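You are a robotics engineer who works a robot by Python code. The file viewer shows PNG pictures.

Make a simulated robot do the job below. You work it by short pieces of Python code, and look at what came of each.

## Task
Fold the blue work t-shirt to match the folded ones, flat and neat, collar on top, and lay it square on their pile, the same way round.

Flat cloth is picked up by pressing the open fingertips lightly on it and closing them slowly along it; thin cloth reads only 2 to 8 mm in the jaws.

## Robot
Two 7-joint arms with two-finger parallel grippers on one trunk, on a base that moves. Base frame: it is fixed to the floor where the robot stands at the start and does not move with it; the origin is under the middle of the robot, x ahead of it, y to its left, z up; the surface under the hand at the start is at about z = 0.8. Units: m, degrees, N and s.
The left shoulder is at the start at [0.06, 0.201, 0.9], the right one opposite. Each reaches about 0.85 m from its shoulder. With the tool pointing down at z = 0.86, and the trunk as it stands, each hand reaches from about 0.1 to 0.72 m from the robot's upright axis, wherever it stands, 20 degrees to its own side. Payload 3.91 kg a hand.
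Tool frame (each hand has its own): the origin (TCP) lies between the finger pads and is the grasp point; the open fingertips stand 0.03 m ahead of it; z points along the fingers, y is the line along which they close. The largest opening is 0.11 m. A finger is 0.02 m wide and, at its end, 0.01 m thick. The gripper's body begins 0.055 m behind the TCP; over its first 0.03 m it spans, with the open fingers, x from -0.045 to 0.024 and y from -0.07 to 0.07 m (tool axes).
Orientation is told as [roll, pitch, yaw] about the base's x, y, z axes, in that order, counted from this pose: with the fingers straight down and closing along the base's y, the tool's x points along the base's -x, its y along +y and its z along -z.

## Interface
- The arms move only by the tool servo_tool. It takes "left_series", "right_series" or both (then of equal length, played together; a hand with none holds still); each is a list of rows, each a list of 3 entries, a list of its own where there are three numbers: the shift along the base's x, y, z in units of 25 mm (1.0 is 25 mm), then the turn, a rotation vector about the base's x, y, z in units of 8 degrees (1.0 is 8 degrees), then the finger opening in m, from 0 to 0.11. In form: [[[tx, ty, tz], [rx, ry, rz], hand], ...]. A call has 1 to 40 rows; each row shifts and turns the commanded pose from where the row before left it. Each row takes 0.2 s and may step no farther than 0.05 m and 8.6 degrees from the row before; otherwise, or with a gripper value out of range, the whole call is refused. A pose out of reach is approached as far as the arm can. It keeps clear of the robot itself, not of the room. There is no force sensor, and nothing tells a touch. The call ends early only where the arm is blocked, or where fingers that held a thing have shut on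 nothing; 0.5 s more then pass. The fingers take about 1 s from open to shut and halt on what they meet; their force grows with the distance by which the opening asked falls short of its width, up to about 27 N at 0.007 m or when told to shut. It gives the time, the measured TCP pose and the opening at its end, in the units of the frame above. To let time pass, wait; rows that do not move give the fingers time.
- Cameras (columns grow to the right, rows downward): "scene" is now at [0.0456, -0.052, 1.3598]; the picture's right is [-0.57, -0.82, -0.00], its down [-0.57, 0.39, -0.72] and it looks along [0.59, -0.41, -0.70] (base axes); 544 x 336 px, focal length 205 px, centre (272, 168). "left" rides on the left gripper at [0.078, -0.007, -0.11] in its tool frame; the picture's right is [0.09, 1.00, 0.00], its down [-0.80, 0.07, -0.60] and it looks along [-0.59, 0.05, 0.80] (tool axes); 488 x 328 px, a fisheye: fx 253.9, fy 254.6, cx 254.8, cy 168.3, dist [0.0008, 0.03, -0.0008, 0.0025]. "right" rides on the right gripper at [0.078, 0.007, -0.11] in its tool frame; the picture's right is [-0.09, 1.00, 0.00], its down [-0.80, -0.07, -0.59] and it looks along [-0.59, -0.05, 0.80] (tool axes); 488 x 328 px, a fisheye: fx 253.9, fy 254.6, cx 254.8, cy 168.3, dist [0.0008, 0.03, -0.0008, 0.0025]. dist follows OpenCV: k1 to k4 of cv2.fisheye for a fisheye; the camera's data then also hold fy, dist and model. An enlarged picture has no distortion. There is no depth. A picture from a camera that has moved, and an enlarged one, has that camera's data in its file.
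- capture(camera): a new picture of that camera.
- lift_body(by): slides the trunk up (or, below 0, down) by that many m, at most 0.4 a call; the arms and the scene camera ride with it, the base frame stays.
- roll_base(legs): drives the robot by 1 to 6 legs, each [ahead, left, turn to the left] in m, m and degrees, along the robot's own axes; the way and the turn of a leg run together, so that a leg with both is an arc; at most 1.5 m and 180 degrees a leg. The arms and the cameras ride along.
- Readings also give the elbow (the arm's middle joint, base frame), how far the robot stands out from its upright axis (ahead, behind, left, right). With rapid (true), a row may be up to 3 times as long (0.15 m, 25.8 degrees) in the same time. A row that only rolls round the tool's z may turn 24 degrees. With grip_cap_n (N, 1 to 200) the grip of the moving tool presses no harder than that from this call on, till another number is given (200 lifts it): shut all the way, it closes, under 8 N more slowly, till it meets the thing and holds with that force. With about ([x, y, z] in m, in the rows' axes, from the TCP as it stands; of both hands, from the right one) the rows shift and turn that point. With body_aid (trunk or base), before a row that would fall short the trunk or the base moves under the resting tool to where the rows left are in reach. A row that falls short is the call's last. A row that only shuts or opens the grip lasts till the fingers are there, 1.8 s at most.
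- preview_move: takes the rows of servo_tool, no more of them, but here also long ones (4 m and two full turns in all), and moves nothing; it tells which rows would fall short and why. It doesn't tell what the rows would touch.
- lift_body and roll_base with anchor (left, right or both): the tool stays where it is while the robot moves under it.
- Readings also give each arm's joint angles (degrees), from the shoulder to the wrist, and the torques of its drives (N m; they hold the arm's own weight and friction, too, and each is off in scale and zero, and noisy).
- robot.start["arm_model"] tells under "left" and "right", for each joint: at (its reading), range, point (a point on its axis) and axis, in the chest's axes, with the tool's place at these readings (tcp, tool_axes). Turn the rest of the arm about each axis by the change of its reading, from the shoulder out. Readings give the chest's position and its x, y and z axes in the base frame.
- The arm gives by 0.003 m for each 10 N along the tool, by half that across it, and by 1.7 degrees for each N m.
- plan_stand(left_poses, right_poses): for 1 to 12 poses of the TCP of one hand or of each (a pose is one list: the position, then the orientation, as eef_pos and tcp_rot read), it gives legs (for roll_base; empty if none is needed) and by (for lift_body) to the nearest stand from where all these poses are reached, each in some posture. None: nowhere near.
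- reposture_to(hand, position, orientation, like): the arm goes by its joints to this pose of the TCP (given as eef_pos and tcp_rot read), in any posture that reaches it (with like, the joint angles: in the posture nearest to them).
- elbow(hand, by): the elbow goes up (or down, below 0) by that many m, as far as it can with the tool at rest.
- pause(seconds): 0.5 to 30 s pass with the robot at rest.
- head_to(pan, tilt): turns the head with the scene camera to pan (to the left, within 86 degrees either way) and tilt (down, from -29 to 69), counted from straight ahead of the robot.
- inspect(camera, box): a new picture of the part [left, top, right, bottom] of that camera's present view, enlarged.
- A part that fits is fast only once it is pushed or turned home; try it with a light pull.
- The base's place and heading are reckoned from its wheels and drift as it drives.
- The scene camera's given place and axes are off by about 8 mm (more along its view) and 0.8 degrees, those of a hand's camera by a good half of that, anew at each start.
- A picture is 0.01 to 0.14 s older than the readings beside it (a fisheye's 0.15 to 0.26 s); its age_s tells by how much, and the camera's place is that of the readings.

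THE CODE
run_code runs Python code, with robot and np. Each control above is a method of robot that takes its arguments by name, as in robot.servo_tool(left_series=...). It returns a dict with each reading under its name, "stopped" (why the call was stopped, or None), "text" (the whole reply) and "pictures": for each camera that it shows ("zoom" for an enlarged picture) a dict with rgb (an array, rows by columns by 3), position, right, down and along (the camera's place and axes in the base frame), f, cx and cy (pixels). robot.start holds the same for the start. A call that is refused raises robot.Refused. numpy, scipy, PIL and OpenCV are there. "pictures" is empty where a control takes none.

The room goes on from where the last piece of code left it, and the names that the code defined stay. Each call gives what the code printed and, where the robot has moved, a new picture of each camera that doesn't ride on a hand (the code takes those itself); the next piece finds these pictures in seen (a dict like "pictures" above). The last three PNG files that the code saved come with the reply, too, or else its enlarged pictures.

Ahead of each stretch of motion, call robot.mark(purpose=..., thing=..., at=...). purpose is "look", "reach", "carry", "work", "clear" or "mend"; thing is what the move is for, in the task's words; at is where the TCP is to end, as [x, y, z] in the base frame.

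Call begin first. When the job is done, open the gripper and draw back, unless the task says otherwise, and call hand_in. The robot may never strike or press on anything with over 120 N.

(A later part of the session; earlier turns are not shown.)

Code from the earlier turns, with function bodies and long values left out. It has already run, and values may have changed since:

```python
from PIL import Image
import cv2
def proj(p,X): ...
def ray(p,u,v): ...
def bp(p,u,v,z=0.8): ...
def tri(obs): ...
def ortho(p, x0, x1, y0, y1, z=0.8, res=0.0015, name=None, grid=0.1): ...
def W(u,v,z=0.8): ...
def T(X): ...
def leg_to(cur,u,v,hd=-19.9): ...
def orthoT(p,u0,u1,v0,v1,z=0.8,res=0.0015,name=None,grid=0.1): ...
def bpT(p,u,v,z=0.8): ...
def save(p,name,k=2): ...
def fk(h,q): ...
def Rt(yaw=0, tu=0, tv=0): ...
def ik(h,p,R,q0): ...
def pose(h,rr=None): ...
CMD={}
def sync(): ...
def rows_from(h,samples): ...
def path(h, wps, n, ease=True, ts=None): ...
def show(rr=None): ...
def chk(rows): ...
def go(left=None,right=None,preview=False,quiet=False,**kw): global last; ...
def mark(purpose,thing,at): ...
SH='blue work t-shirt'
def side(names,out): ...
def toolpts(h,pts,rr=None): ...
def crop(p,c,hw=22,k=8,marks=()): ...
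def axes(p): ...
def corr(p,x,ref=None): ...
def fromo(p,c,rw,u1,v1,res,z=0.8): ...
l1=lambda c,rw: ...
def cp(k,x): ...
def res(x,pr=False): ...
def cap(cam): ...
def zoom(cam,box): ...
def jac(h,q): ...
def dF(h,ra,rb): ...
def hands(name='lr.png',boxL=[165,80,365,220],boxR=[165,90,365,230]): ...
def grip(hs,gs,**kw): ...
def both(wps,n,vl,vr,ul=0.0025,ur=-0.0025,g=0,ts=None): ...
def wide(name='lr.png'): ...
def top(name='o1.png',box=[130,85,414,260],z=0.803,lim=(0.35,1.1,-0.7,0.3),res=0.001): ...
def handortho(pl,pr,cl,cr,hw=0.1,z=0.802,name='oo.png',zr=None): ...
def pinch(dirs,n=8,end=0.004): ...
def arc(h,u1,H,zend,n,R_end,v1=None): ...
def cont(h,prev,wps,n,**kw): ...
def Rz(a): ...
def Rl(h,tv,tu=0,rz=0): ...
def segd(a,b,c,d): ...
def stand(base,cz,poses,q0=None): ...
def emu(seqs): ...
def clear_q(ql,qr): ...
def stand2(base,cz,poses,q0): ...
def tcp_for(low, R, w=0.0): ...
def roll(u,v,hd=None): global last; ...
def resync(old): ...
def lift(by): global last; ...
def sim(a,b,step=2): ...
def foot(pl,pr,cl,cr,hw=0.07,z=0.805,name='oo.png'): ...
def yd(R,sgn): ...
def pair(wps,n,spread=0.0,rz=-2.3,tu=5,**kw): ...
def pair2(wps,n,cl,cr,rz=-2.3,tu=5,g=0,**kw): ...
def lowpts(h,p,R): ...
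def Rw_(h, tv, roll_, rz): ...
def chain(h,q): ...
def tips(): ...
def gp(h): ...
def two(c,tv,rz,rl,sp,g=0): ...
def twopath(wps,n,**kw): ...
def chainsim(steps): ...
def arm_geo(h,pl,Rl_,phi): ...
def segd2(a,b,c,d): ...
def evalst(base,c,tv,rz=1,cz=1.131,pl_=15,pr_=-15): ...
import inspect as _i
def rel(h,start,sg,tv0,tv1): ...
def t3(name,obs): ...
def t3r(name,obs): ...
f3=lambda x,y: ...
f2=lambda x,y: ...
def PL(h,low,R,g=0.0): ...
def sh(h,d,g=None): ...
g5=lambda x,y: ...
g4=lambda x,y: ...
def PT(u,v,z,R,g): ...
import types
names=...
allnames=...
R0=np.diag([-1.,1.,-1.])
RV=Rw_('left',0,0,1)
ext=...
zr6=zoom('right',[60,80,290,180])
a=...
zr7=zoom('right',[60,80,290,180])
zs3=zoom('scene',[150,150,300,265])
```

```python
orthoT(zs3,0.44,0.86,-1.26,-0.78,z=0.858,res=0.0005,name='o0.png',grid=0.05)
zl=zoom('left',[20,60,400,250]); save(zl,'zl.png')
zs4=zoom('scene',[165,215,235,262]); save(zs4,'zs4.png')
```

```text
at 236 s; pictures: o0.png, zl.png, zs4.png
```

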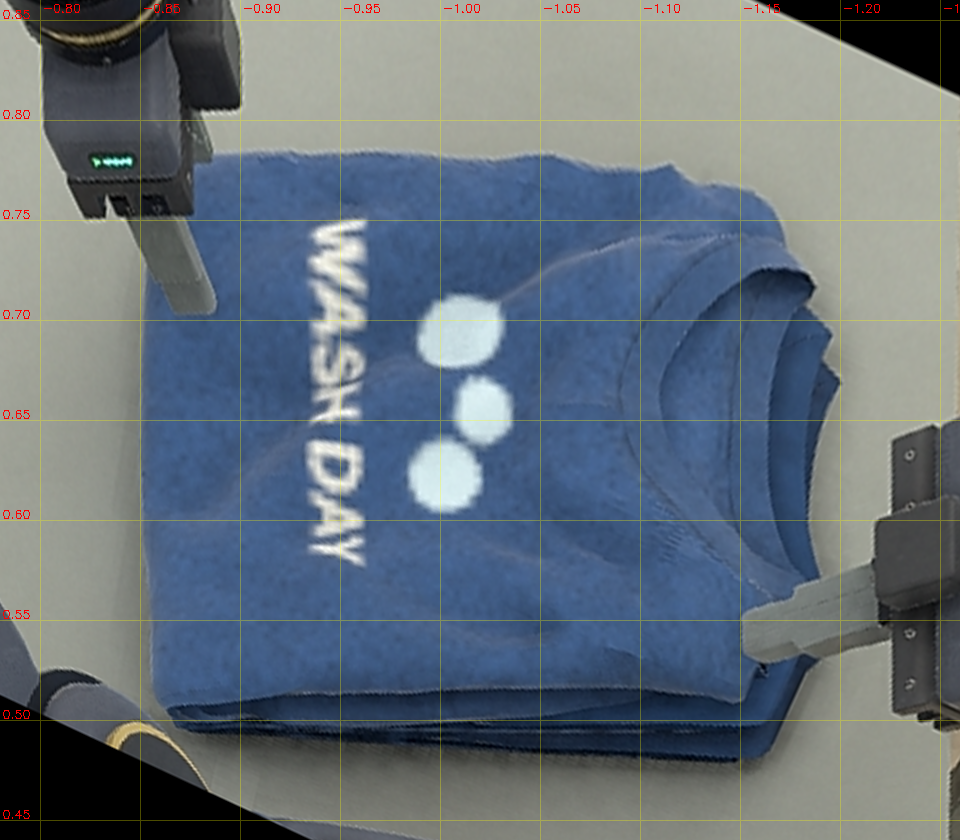

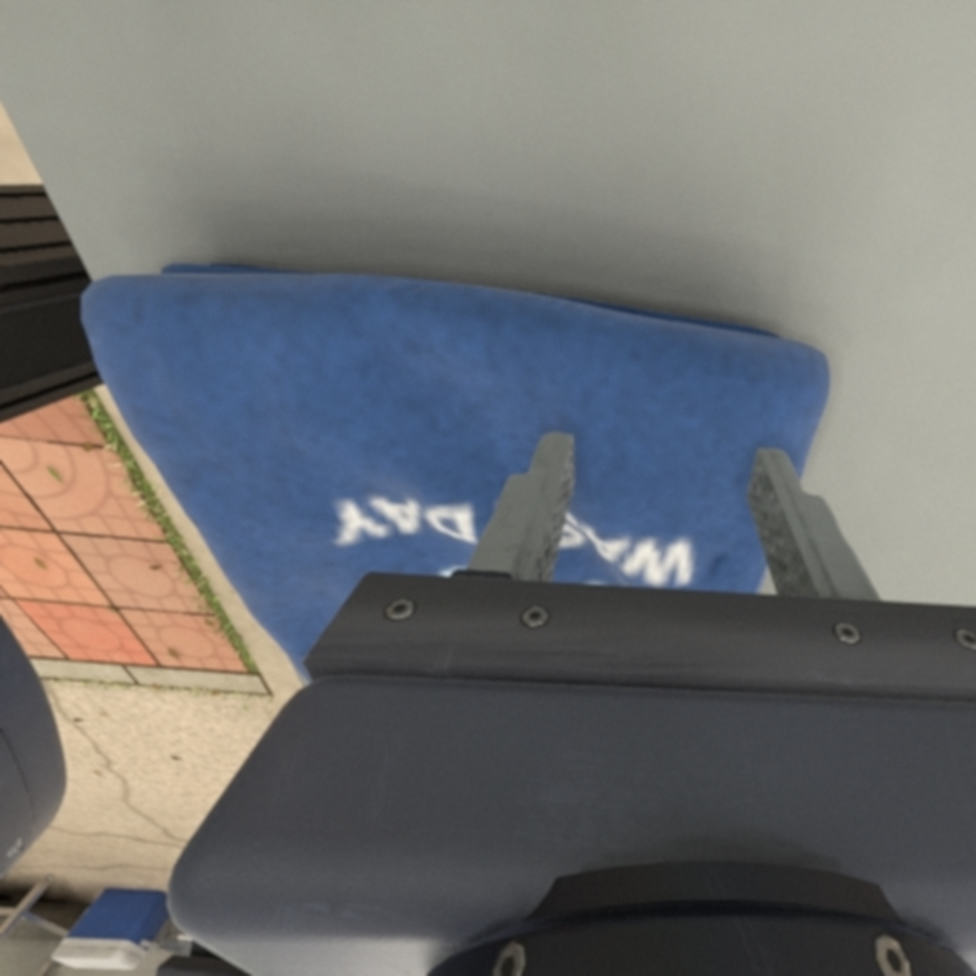

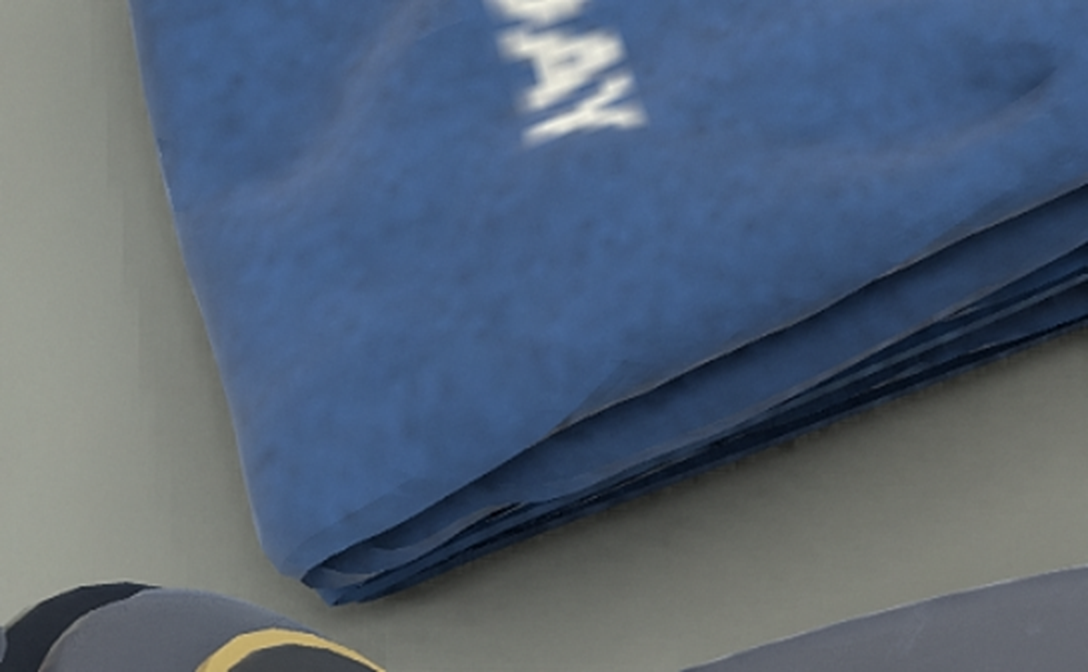

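```python
def dn(u,v,zs_,g=0.06): return [PT(u,v,z_,RV,g) for z_ in zs_]
a=dn(0.72,-0.892,(0.887,0.873,0.859,0.847,0.840,0.837,0.837))
go(a,quiet=True)
zr6=zoom('right',[60,80,290,180]); 
mark('work',SH,(0.572,-0.895,0.867))
a=path('left',[PT(0.72,-0.892,0.885,RV,0.06),PT(0.646,-0.893,0.905,RV,0.06),PT(0.572,-0.895,0.887,RV,0.06),PT(0.572,-0.895,0.837,RV,0.06)],15,ts=[0,0.22,0.47,0.72,1])
a+=[a[-1]]
print(chk(rows_from('left',a)))
go(a)
mark('clear',SH,(0.575,-0.885,0.95))
a=path('left',[PT(0.572,-0.895,0.88,RV,0.06),PT(0.575,-0.885,0.92,RV,0.06)],5)
go(a)
zr7=zoom('right',[60,80,290,180]); Image.fromarray(zr7['rgb'][::-1,::-1]).resize((1464,1464),Image.LANCZOS).crop((0,300,1464,1200)).save('zr7.png')
zs3=zoom('scene',[150,150,300,265]); save(zs3,'zs3.png')
zl=zoom('left',[90,60,470,250]); save(zl,'zl.png')
```

```text
(np.float64(0.0298), np.float64(0.0))
left [ 0.5698 -0.8923  0.8695] cmd [ 0.572 -0.895  0.867] rot err 0.5 w 0.059 q [26.1, 31.3, -3.4, 139.1, -90.8, 15.5, -2.7] tq [-3.43, -7.31, 1.59, 0.18, 0.07, -0.23, -0.01]
right [ 0.5192 -1.1739  0.9272] cmd [ 0.5214 -1.177   0.9241] rot err 0.4 w 0.0 q [8.5, 53.7, 21.6, 115.3, 19.3, 29.3, -125.9] tq [-4.27, -12.89, 4.26, -1.37, 0.37, 0.47, 0.02]
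stopped None clock 241.6 base [-0.1616, -1.0607, -45.1] chest [-0.1615, -1.0601, 1.1308]
left [ 0.5728 -0.8826  0.9522] cmd [ 0.575 -0.885  0.95 ] rot err 0.4 w 0.059 q [36.3, 10.7, 12.2, 139.5, -45.3, 29.2, -47.9] tq [-1.9, -5.68, 2.86, -2.93, 0.15, -0.13, -0.08]
right [ 0.5191 -1.1739  0.9272] cmd [ 0.5214 -1.177   0.9241] rot err 0.4 w 0.0 q [8.5, 53.8, 21.6, 115.2, 19.3, 29.4, -125.9] tq [-4.39, -13.1, 4.22, -1.25, 0.4, 0.41, 0.04]
stopped None clock 243.0 base [-0.1616, -1.0607, -45.1] chest [-0.1618, -1.0599, 1.1307]
at 243 s; pictures: scene, zr7.png, zs3.png, zl.png
```

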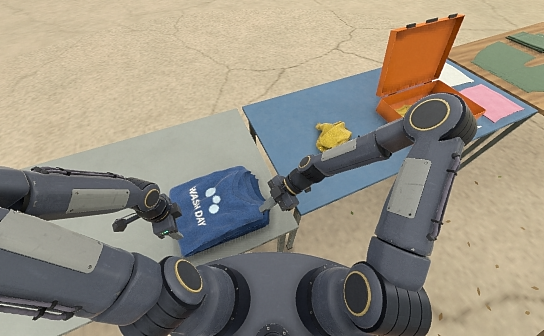

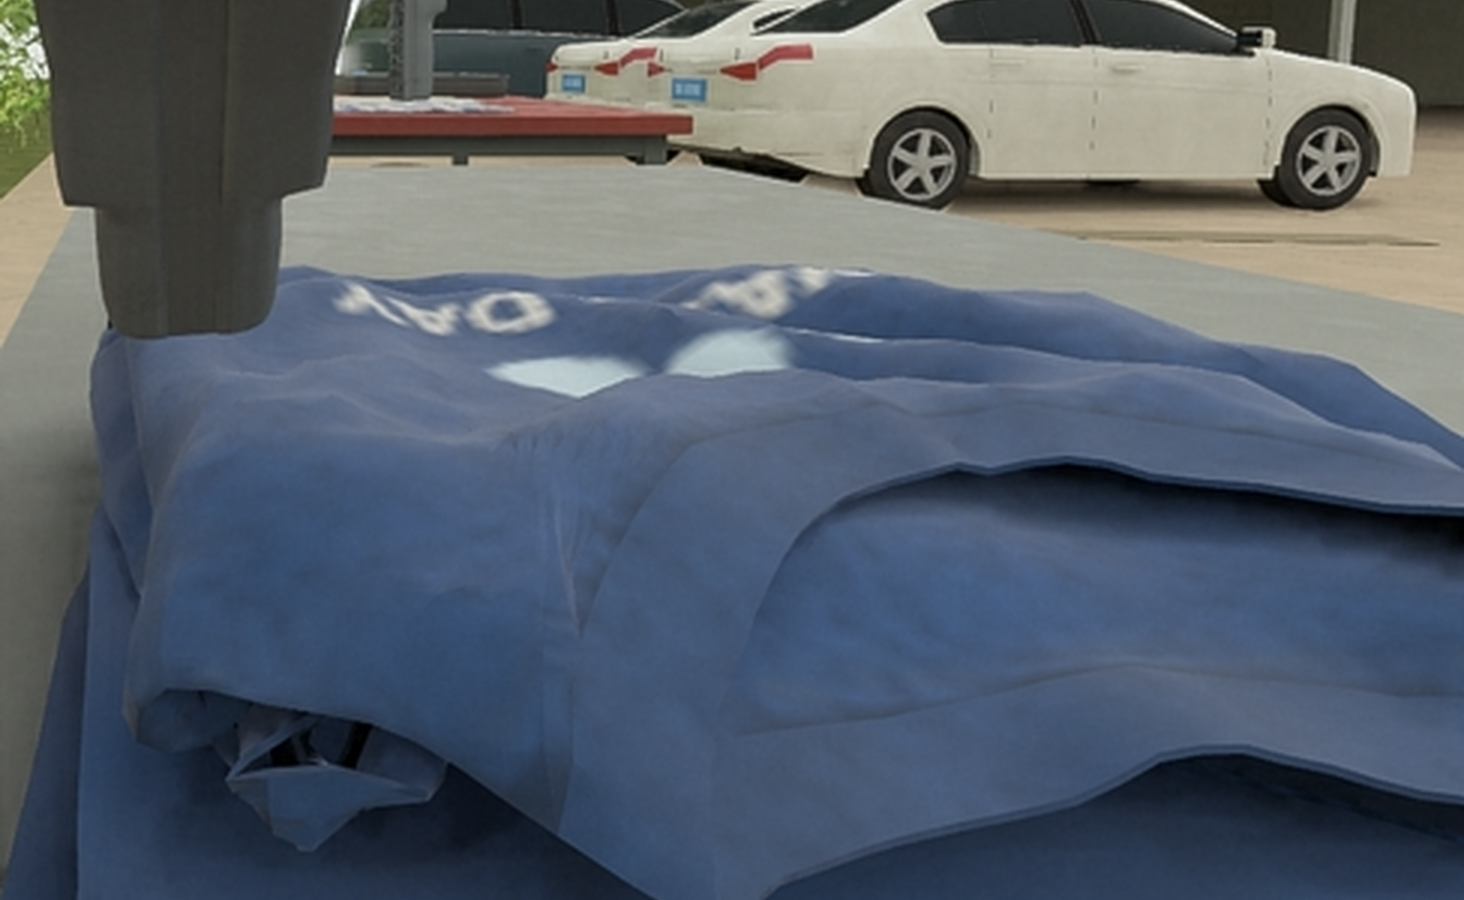

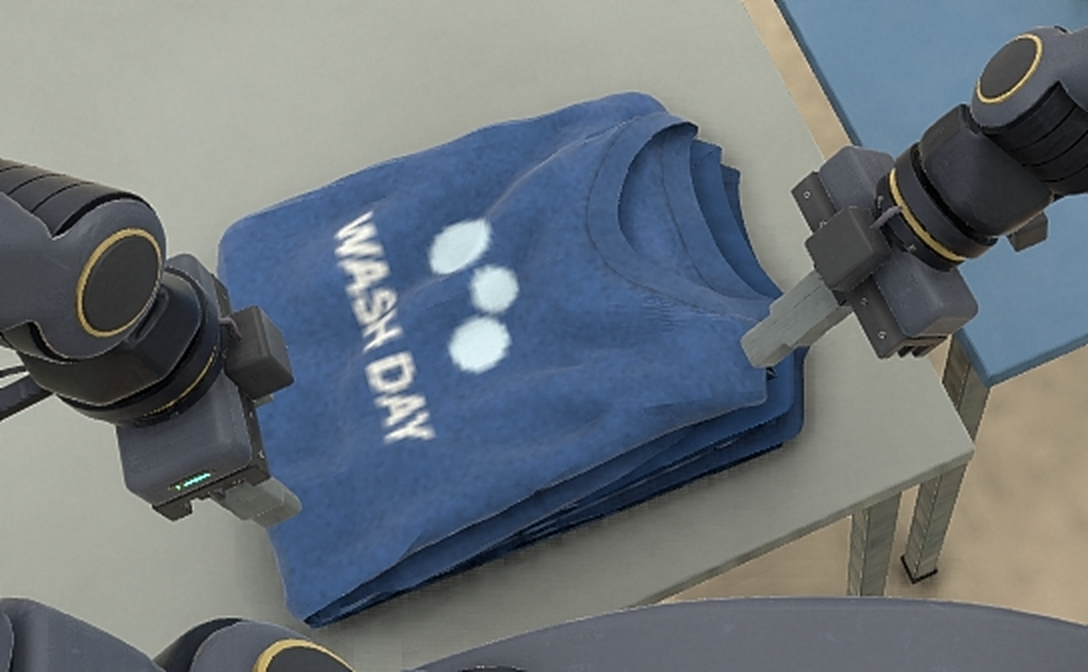

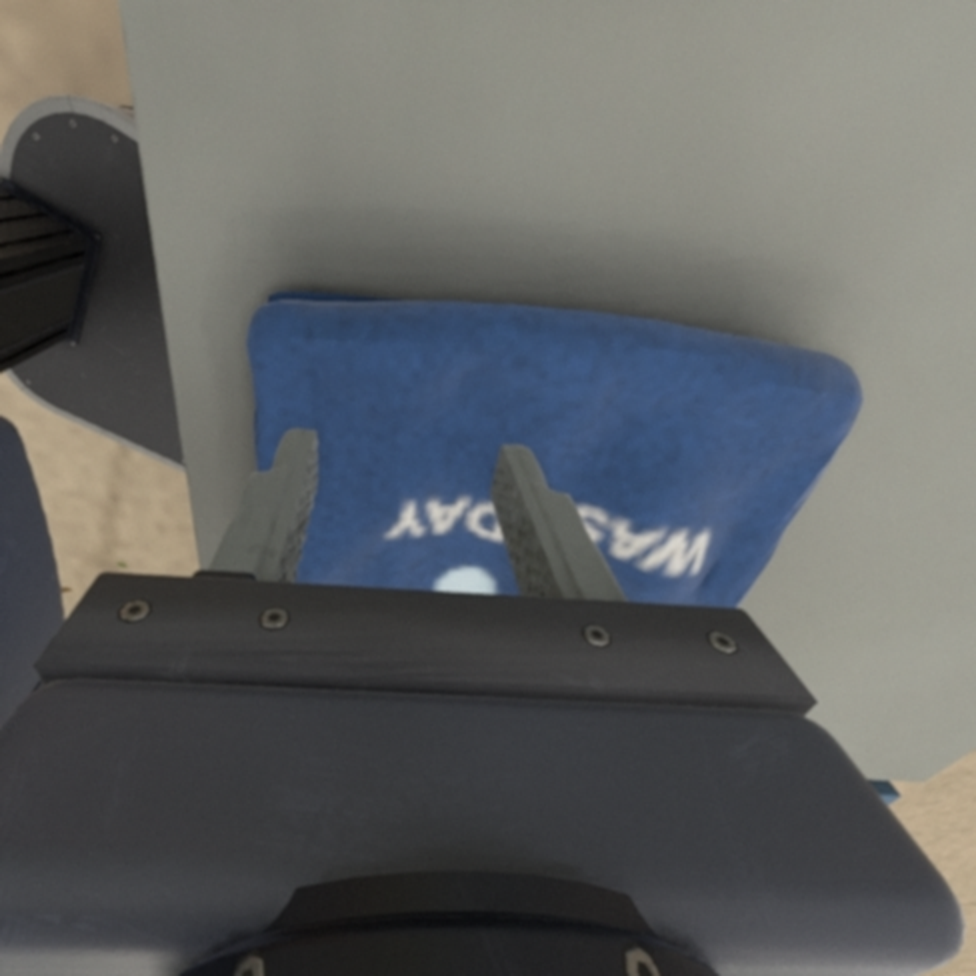

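```python
h7=lambda x,y:((1464-x)/3-0.5,(1464-(y+300))/3-0.5)
def t2(n,r,s): return t3r(n,[(zr7,*h7(*r)),(zs3,s[0]/2,s[1]/2)])
t2('D',(512,313),(385,370))
t2('near circ L',(560,360),(452,350))
t2('mid circ L',(765,330),(474,285))
t2('neck inner',(1060,463),(618,212))
t2('neck outer',(1040,402),(587,215))
t2('back neck',(1240,745),(700,205))
t2('near corner',(135,735),(765,402))
im=cv2.resize(zr7['rgb'],None,fx=3,fy=3,interpolation=cv2.INTER_CUBIC).copy()
for v,col in ((-1.06,(255,0,0)),(-0.91,(0,255,0))):
  for zz in (0.85,0.86,0.87,0.88):
    pts=np.array([proj(zr7,W(u,v,zz)) for u in np.linspace(0.5,0.8,7)])*3
    cv2.polylines(im,[pts.astype(np.int32)],False,col,1)
    for q_ in pts: cv2.circle(im,tuple(int(x) for x in q_),3,(255,255,0),-1)
Image.fromarray(im[::-1,::-1][400:1000]).save('zr6.png')
zr8=zoom('right',[0,20,290,190]); Image.fromarray(zr8['rgb'][::-1,::-1]).resize((1464,1464),Image.LANCZOS).crop((0,400,1464,1300)).save('zr8.png')
```

```text
D [ 0.6261 -0.9414  0.8589] [array([-1.8,  0.8]), array([0.2, 1.2])]
near circ L [ 0.6254 -0.9827  0.8541] [array([-0.4,  0.2]), array([0. , 0.2])]
mid circ L [ 0.6618 -1.0101  0.8658] [array([ 5.3, -2. ]), array([-0.1, -3.1])]
neck inner [ 0.6663 -1.111   0.8675] [array([-4.3,  1.4]), array([-0.1,  1.3])]
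neck outer [ 0.6733 -1.0924  0.8715] [array([ 1.4, -0.4]), array([ 0. , -0.6])]
back neck [ 0.6548 -1.1639  0.8498] [array([-15.6,   3.6]), array([-0.3,  3.6])]
near corner [ 0.513  -1.151   0.8465] [array([ 1.1, -0.5]), array([-0.2, -0.4])]
at 243 s; pictures: zr6.png, zr8.png
```

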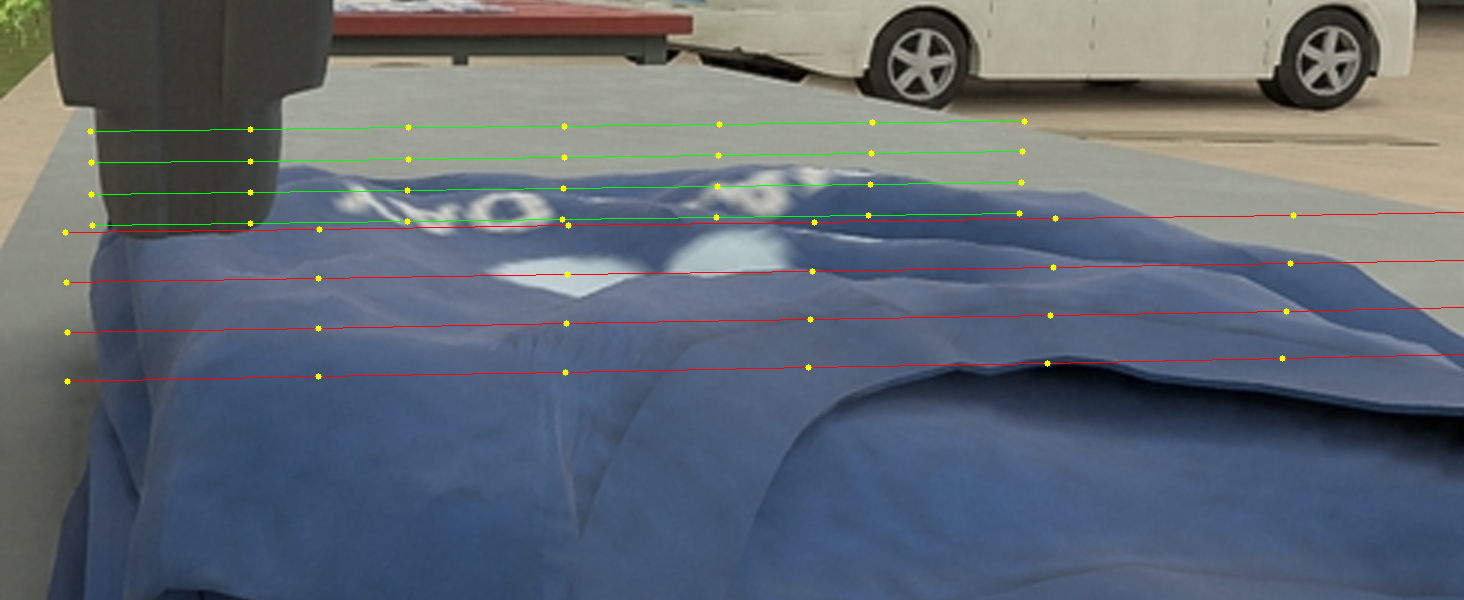

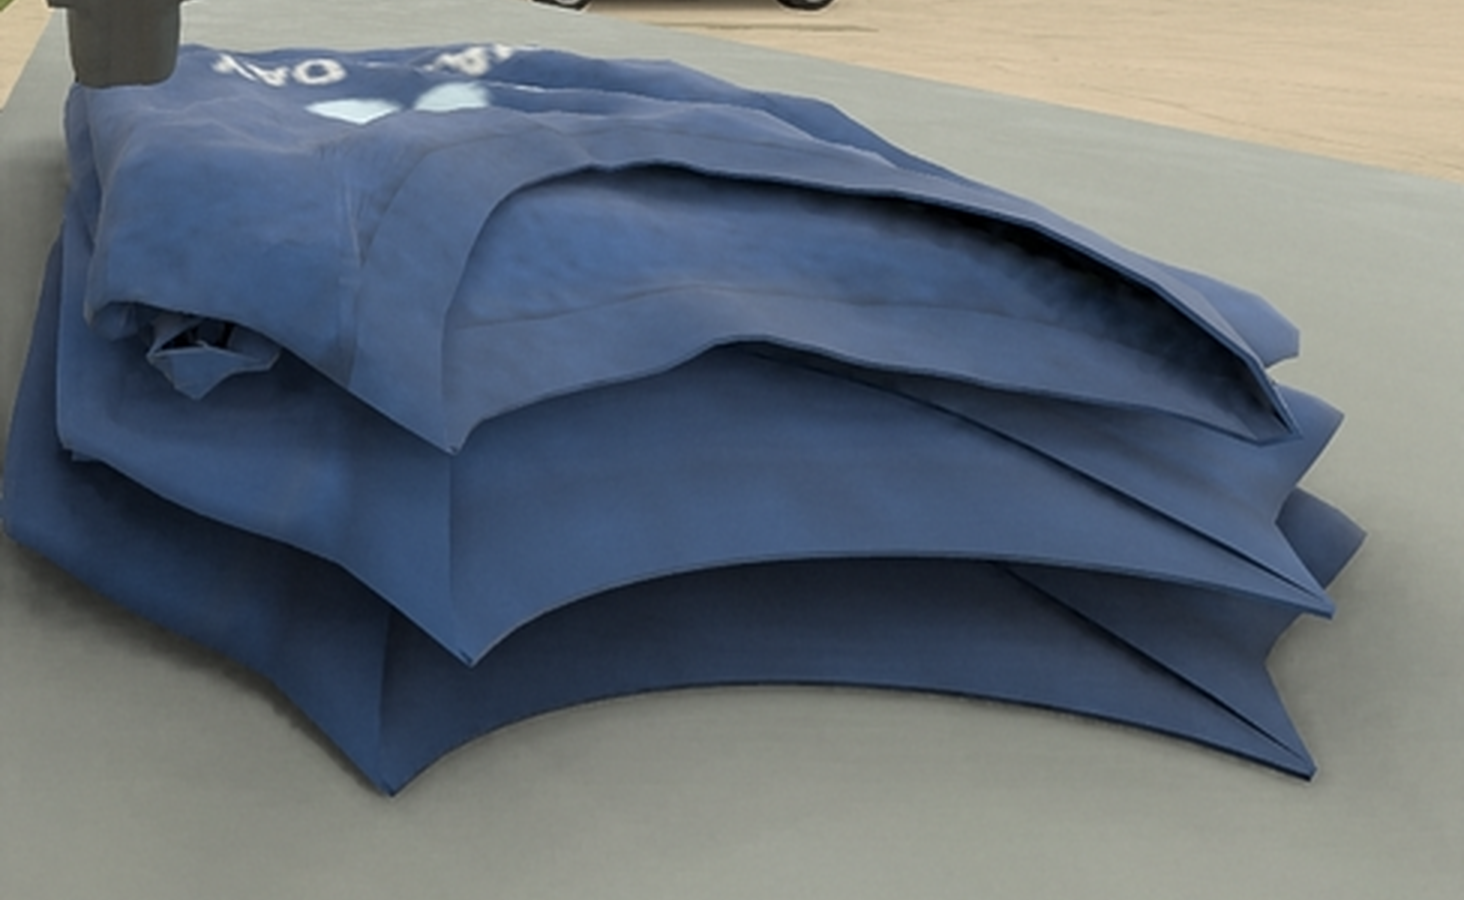

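```python
RQ=Rw_('right',28,0,1)
b=path('right',[PT(0.62,-1.12,0.912,Rw_('right',34,1,1),0.06),PT(0.668,-1.088,0.886,RQ,0.06),PT(0.668,-1.090,0.841,RQ,0.06)],12,ts=[0,0.42,0.7,1])
b+=[b[-1]]
a=path('left',[(np.array([0.585,-0.72,1.04]),RV,0.08)],13)
b2=None
print(sim(a,b), chk(rows_from('left',a)), chk(rows_from('right',b)))
ext=[PT(0.668,-1.092,0.89,RQ,0.06),(np.array([0.60,-1.27,1.05]),Rw_('right',28,0,1),0.08)]
print(robot.preview_move(left_series=rows_from('left',a+[a[-1]]*2),right_series=rows_from('right',b+ext))['text'])
for r_ in b: print(np.round(r_[0]+r_[1]@np.array([0.0095,0,0.03]),3))
print(lowpts('right',b[-1][0],b[-1][1]))
```

```text
[(0.251, 0.0), (0.249, 0.0), (0.252, 0.0), (0.259, 0.0), (0.271, 0.0), (0.27, 0.0), (0.269, 0.0), (0.269, 0.0)] [  52.   -5.   -3.  122.  -16.   48. -110.] [-26.  72.   3.  79.  11.  38. -96.]
None (np.float64(0.0171), np.float64(0.0)) (np.float64(0.0283), np.float64(3.41))
every row is in reach
[ 0.532 -1.158  0.9  ]
[ 0.549 -1.152  0.906]
[ 0.573 -1.142  0.91 ]
[ 0.595 -1.132  0.912]
[ 0.616 -1.122  0.912]
[ 0.638 -1.109  0.909]
[ 0.659 -1.094  0.898]
[ 0.668 -1.088  0.886]
[ 0.668 -1.088  0.873]
[ 0.668 -1.089  0.858]
[ 0.668 -1.089  0.847]
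[ 0.668 -1.09   0.841]
[ 0.668 -1.09   0.841]
{'cam': [0.671, -1.246, 0.93], 'box': [0.668, -1.082, 0.942], 'tip': [0.668, -1.09, 0.841], 'tip2': [0.668, -1.073, 0.85]}
at 243 s; pictures: scene
```

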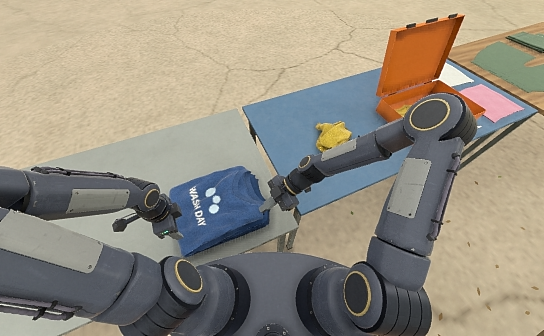

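```python
b=path('right',[PT(0.62,-1.116,0.912,Rw_('right',34,1,1),0.06),PT(0.668,-1.084,0.886,RQ,0.06),PT(0.668,-1.086,0.841,RQ,0.06)],12,ts=[0,0.42,0.7,1])
b+=[b[-1]]
mark('work',SH,tuple(b[-1][0]))
go(a,b)
mark('clear',SH,(0.62,-1.29,1.03))
b=path('right',[PT(0.668,-1.088,0.885,RQ,0.06),PT(0.655,-1.15,0.95,RQ,0.07),(np.array([0.62,-1.29,1.03]),RQ,0.08)],12)
print(chk(rows_from('right',b)))
go(None,b)
zs3=zoom('scene',[150,150,300,265]); save(zs3,'zs3.png')
orthoT(zs3,0.44,0.86,-1.26,-0.78,z=0.85,res=0.0005,name='o0.png',grid=0.05)
pl,pr=wide()
```

```text
left [ 0.5835 -0.7175  1.0424] cmd [ 0.585 -0.72   1.04 ] rot err 0.5 w 0.081 q [53.8, -6.0, -2.2, 121.7, -15.0, 48.7, -111.1] tq [-1.02, -5.6, 2.23, -5.69, 0.06, -0.23, -0.02]
right [ 0.6668 -1.088   0.8751] cmd [ 0.6681 -1.0917  0.8719] rot err 0.3 w 0.0601 q [-27.6, 71.6, 3.1, 78.7, 12.4, 38.5, -95.6] tq [-4.67, -16.94, 2.25, -3.86, 0.22, 0.01, 0.03]
stopped None clock 246.7 base [-0.1616, -1.0607, -45.1] chest [-0.1612, -1.0591, 1.1298]
(np.float64(0.0316), np.float64(0.0))
left [ 0.5834 -0.7179  1.0426] cmd [ 0.585 -0.72   1.04 ] rot err 0.5 w 0.081 q [53.8, -5.8, -2.3, 121.7, -15.0, 48.6, -111.1] tq [-0.97, -5.32, 1.93, -5.97, 0.1, -0.16, -0.06]
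right [ 0.6178 -1.2878  1.0333] cmd [ 0.62 -1.29  1.03] rot err 0.6 w 0.0785 q [-13.2, 41.8, -1.2, 87.9, 10.0, 61.7, -107.1] tq [-4.37, -14.72, 2.43, -4.8, 0.44, 0.22, -0.02]
stopped None clock 250.2 base [-0.1616, -1.0607, -45.1] chest [-0.1617, -1.0596, 1.1303]
at 250 s; pictures: scene, zs3.png, o0.png, lr.png
```

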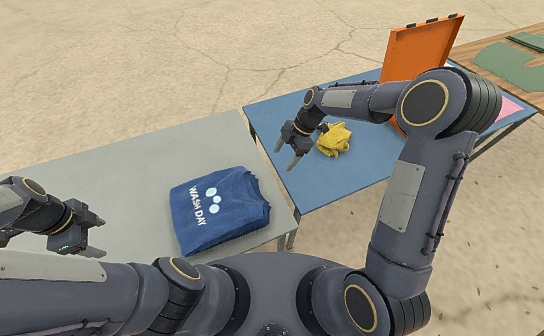

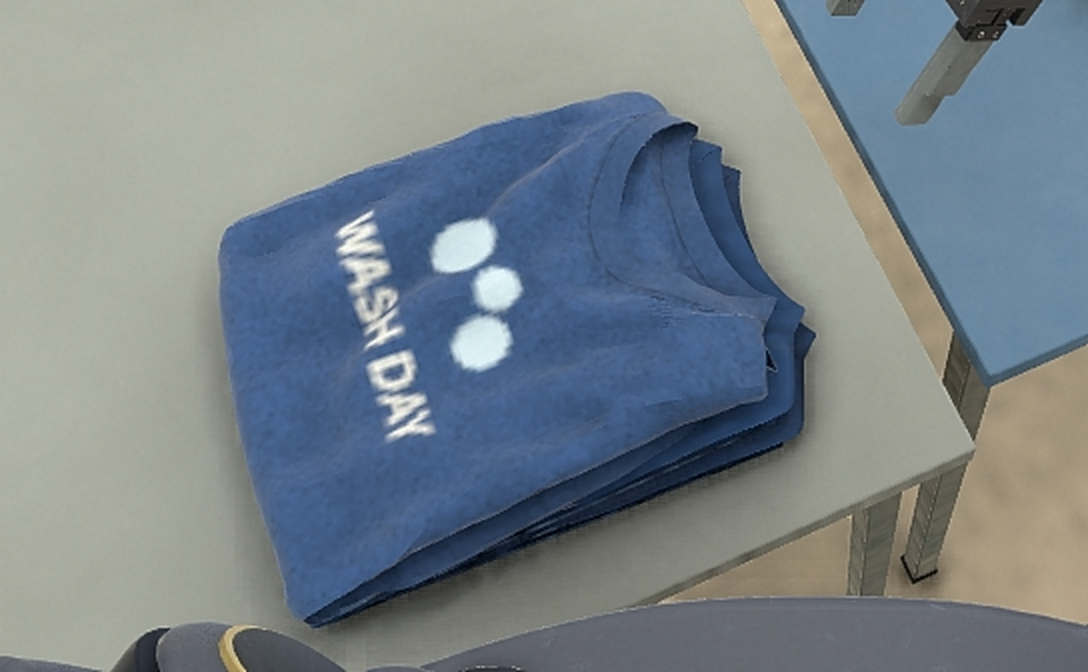

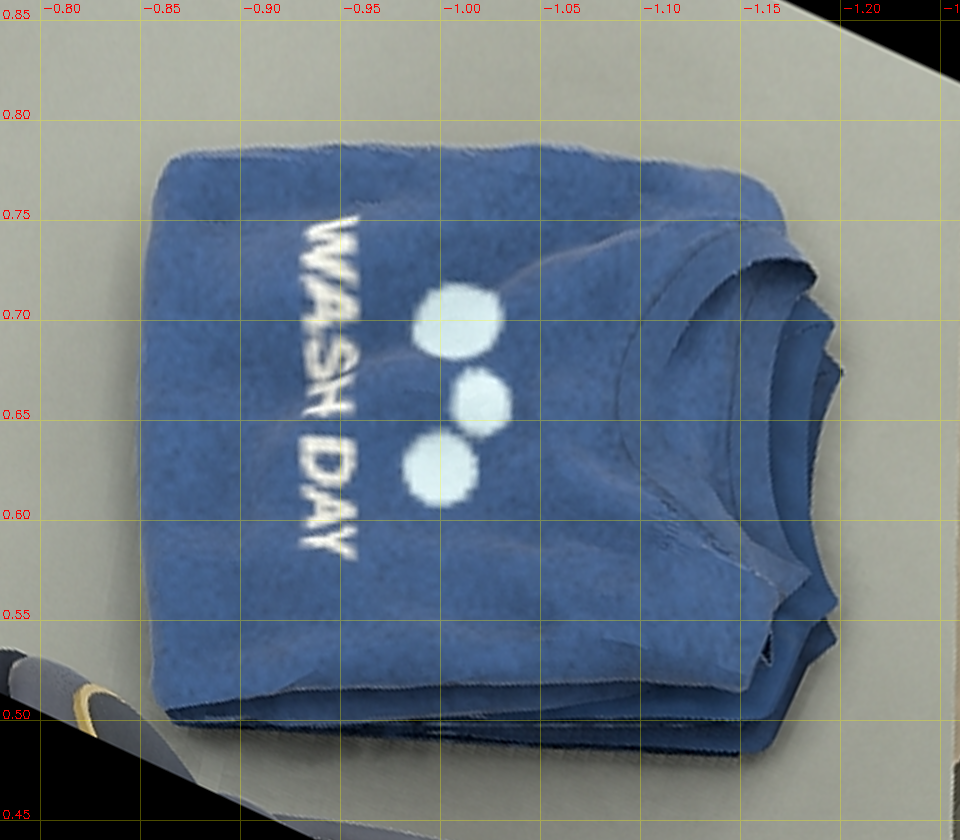

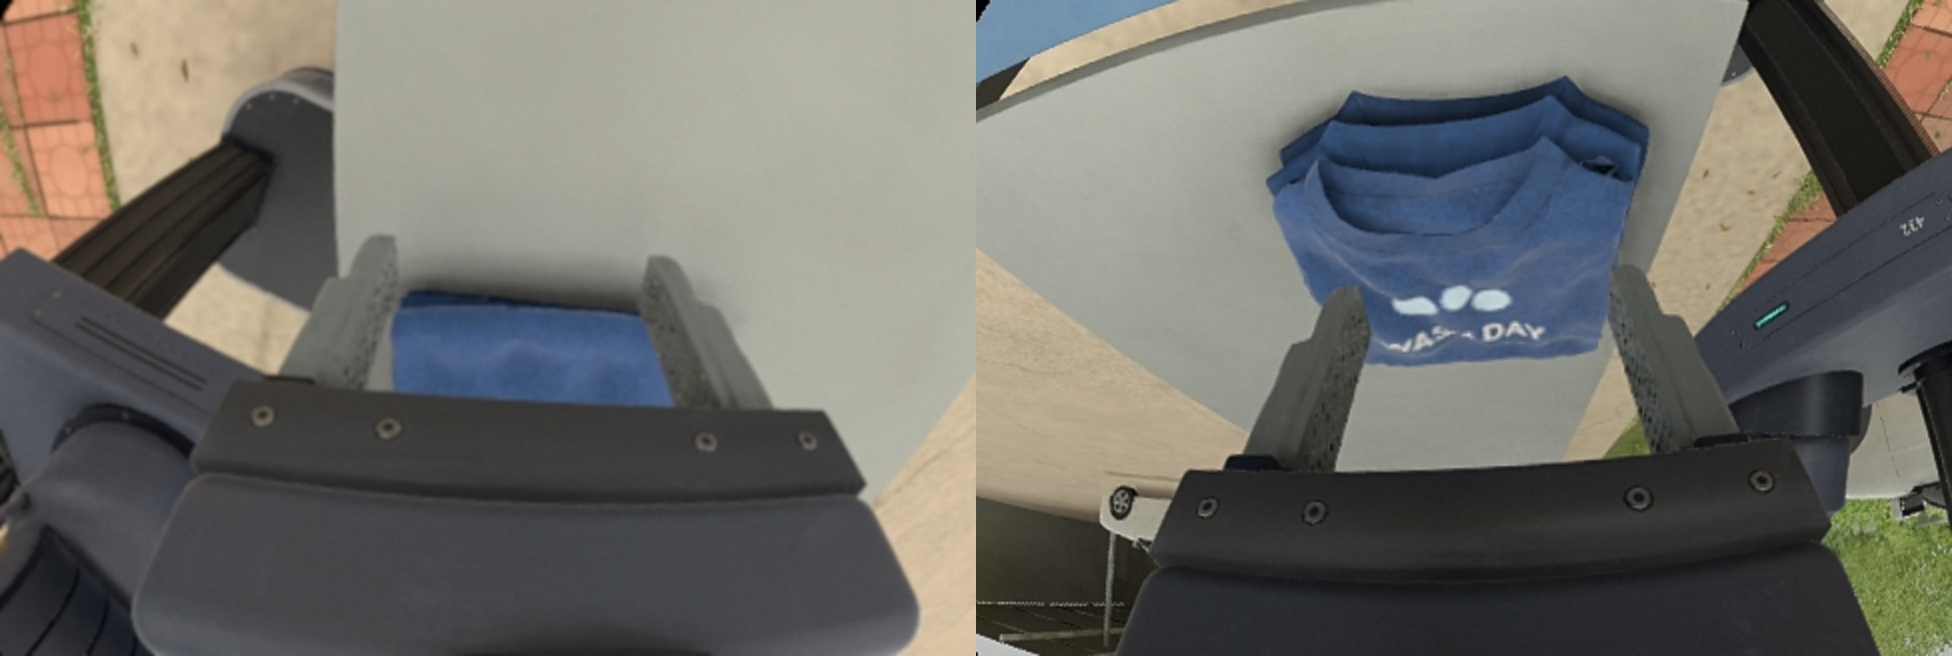

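Request:
hand_in()

```text
Handed in.
```

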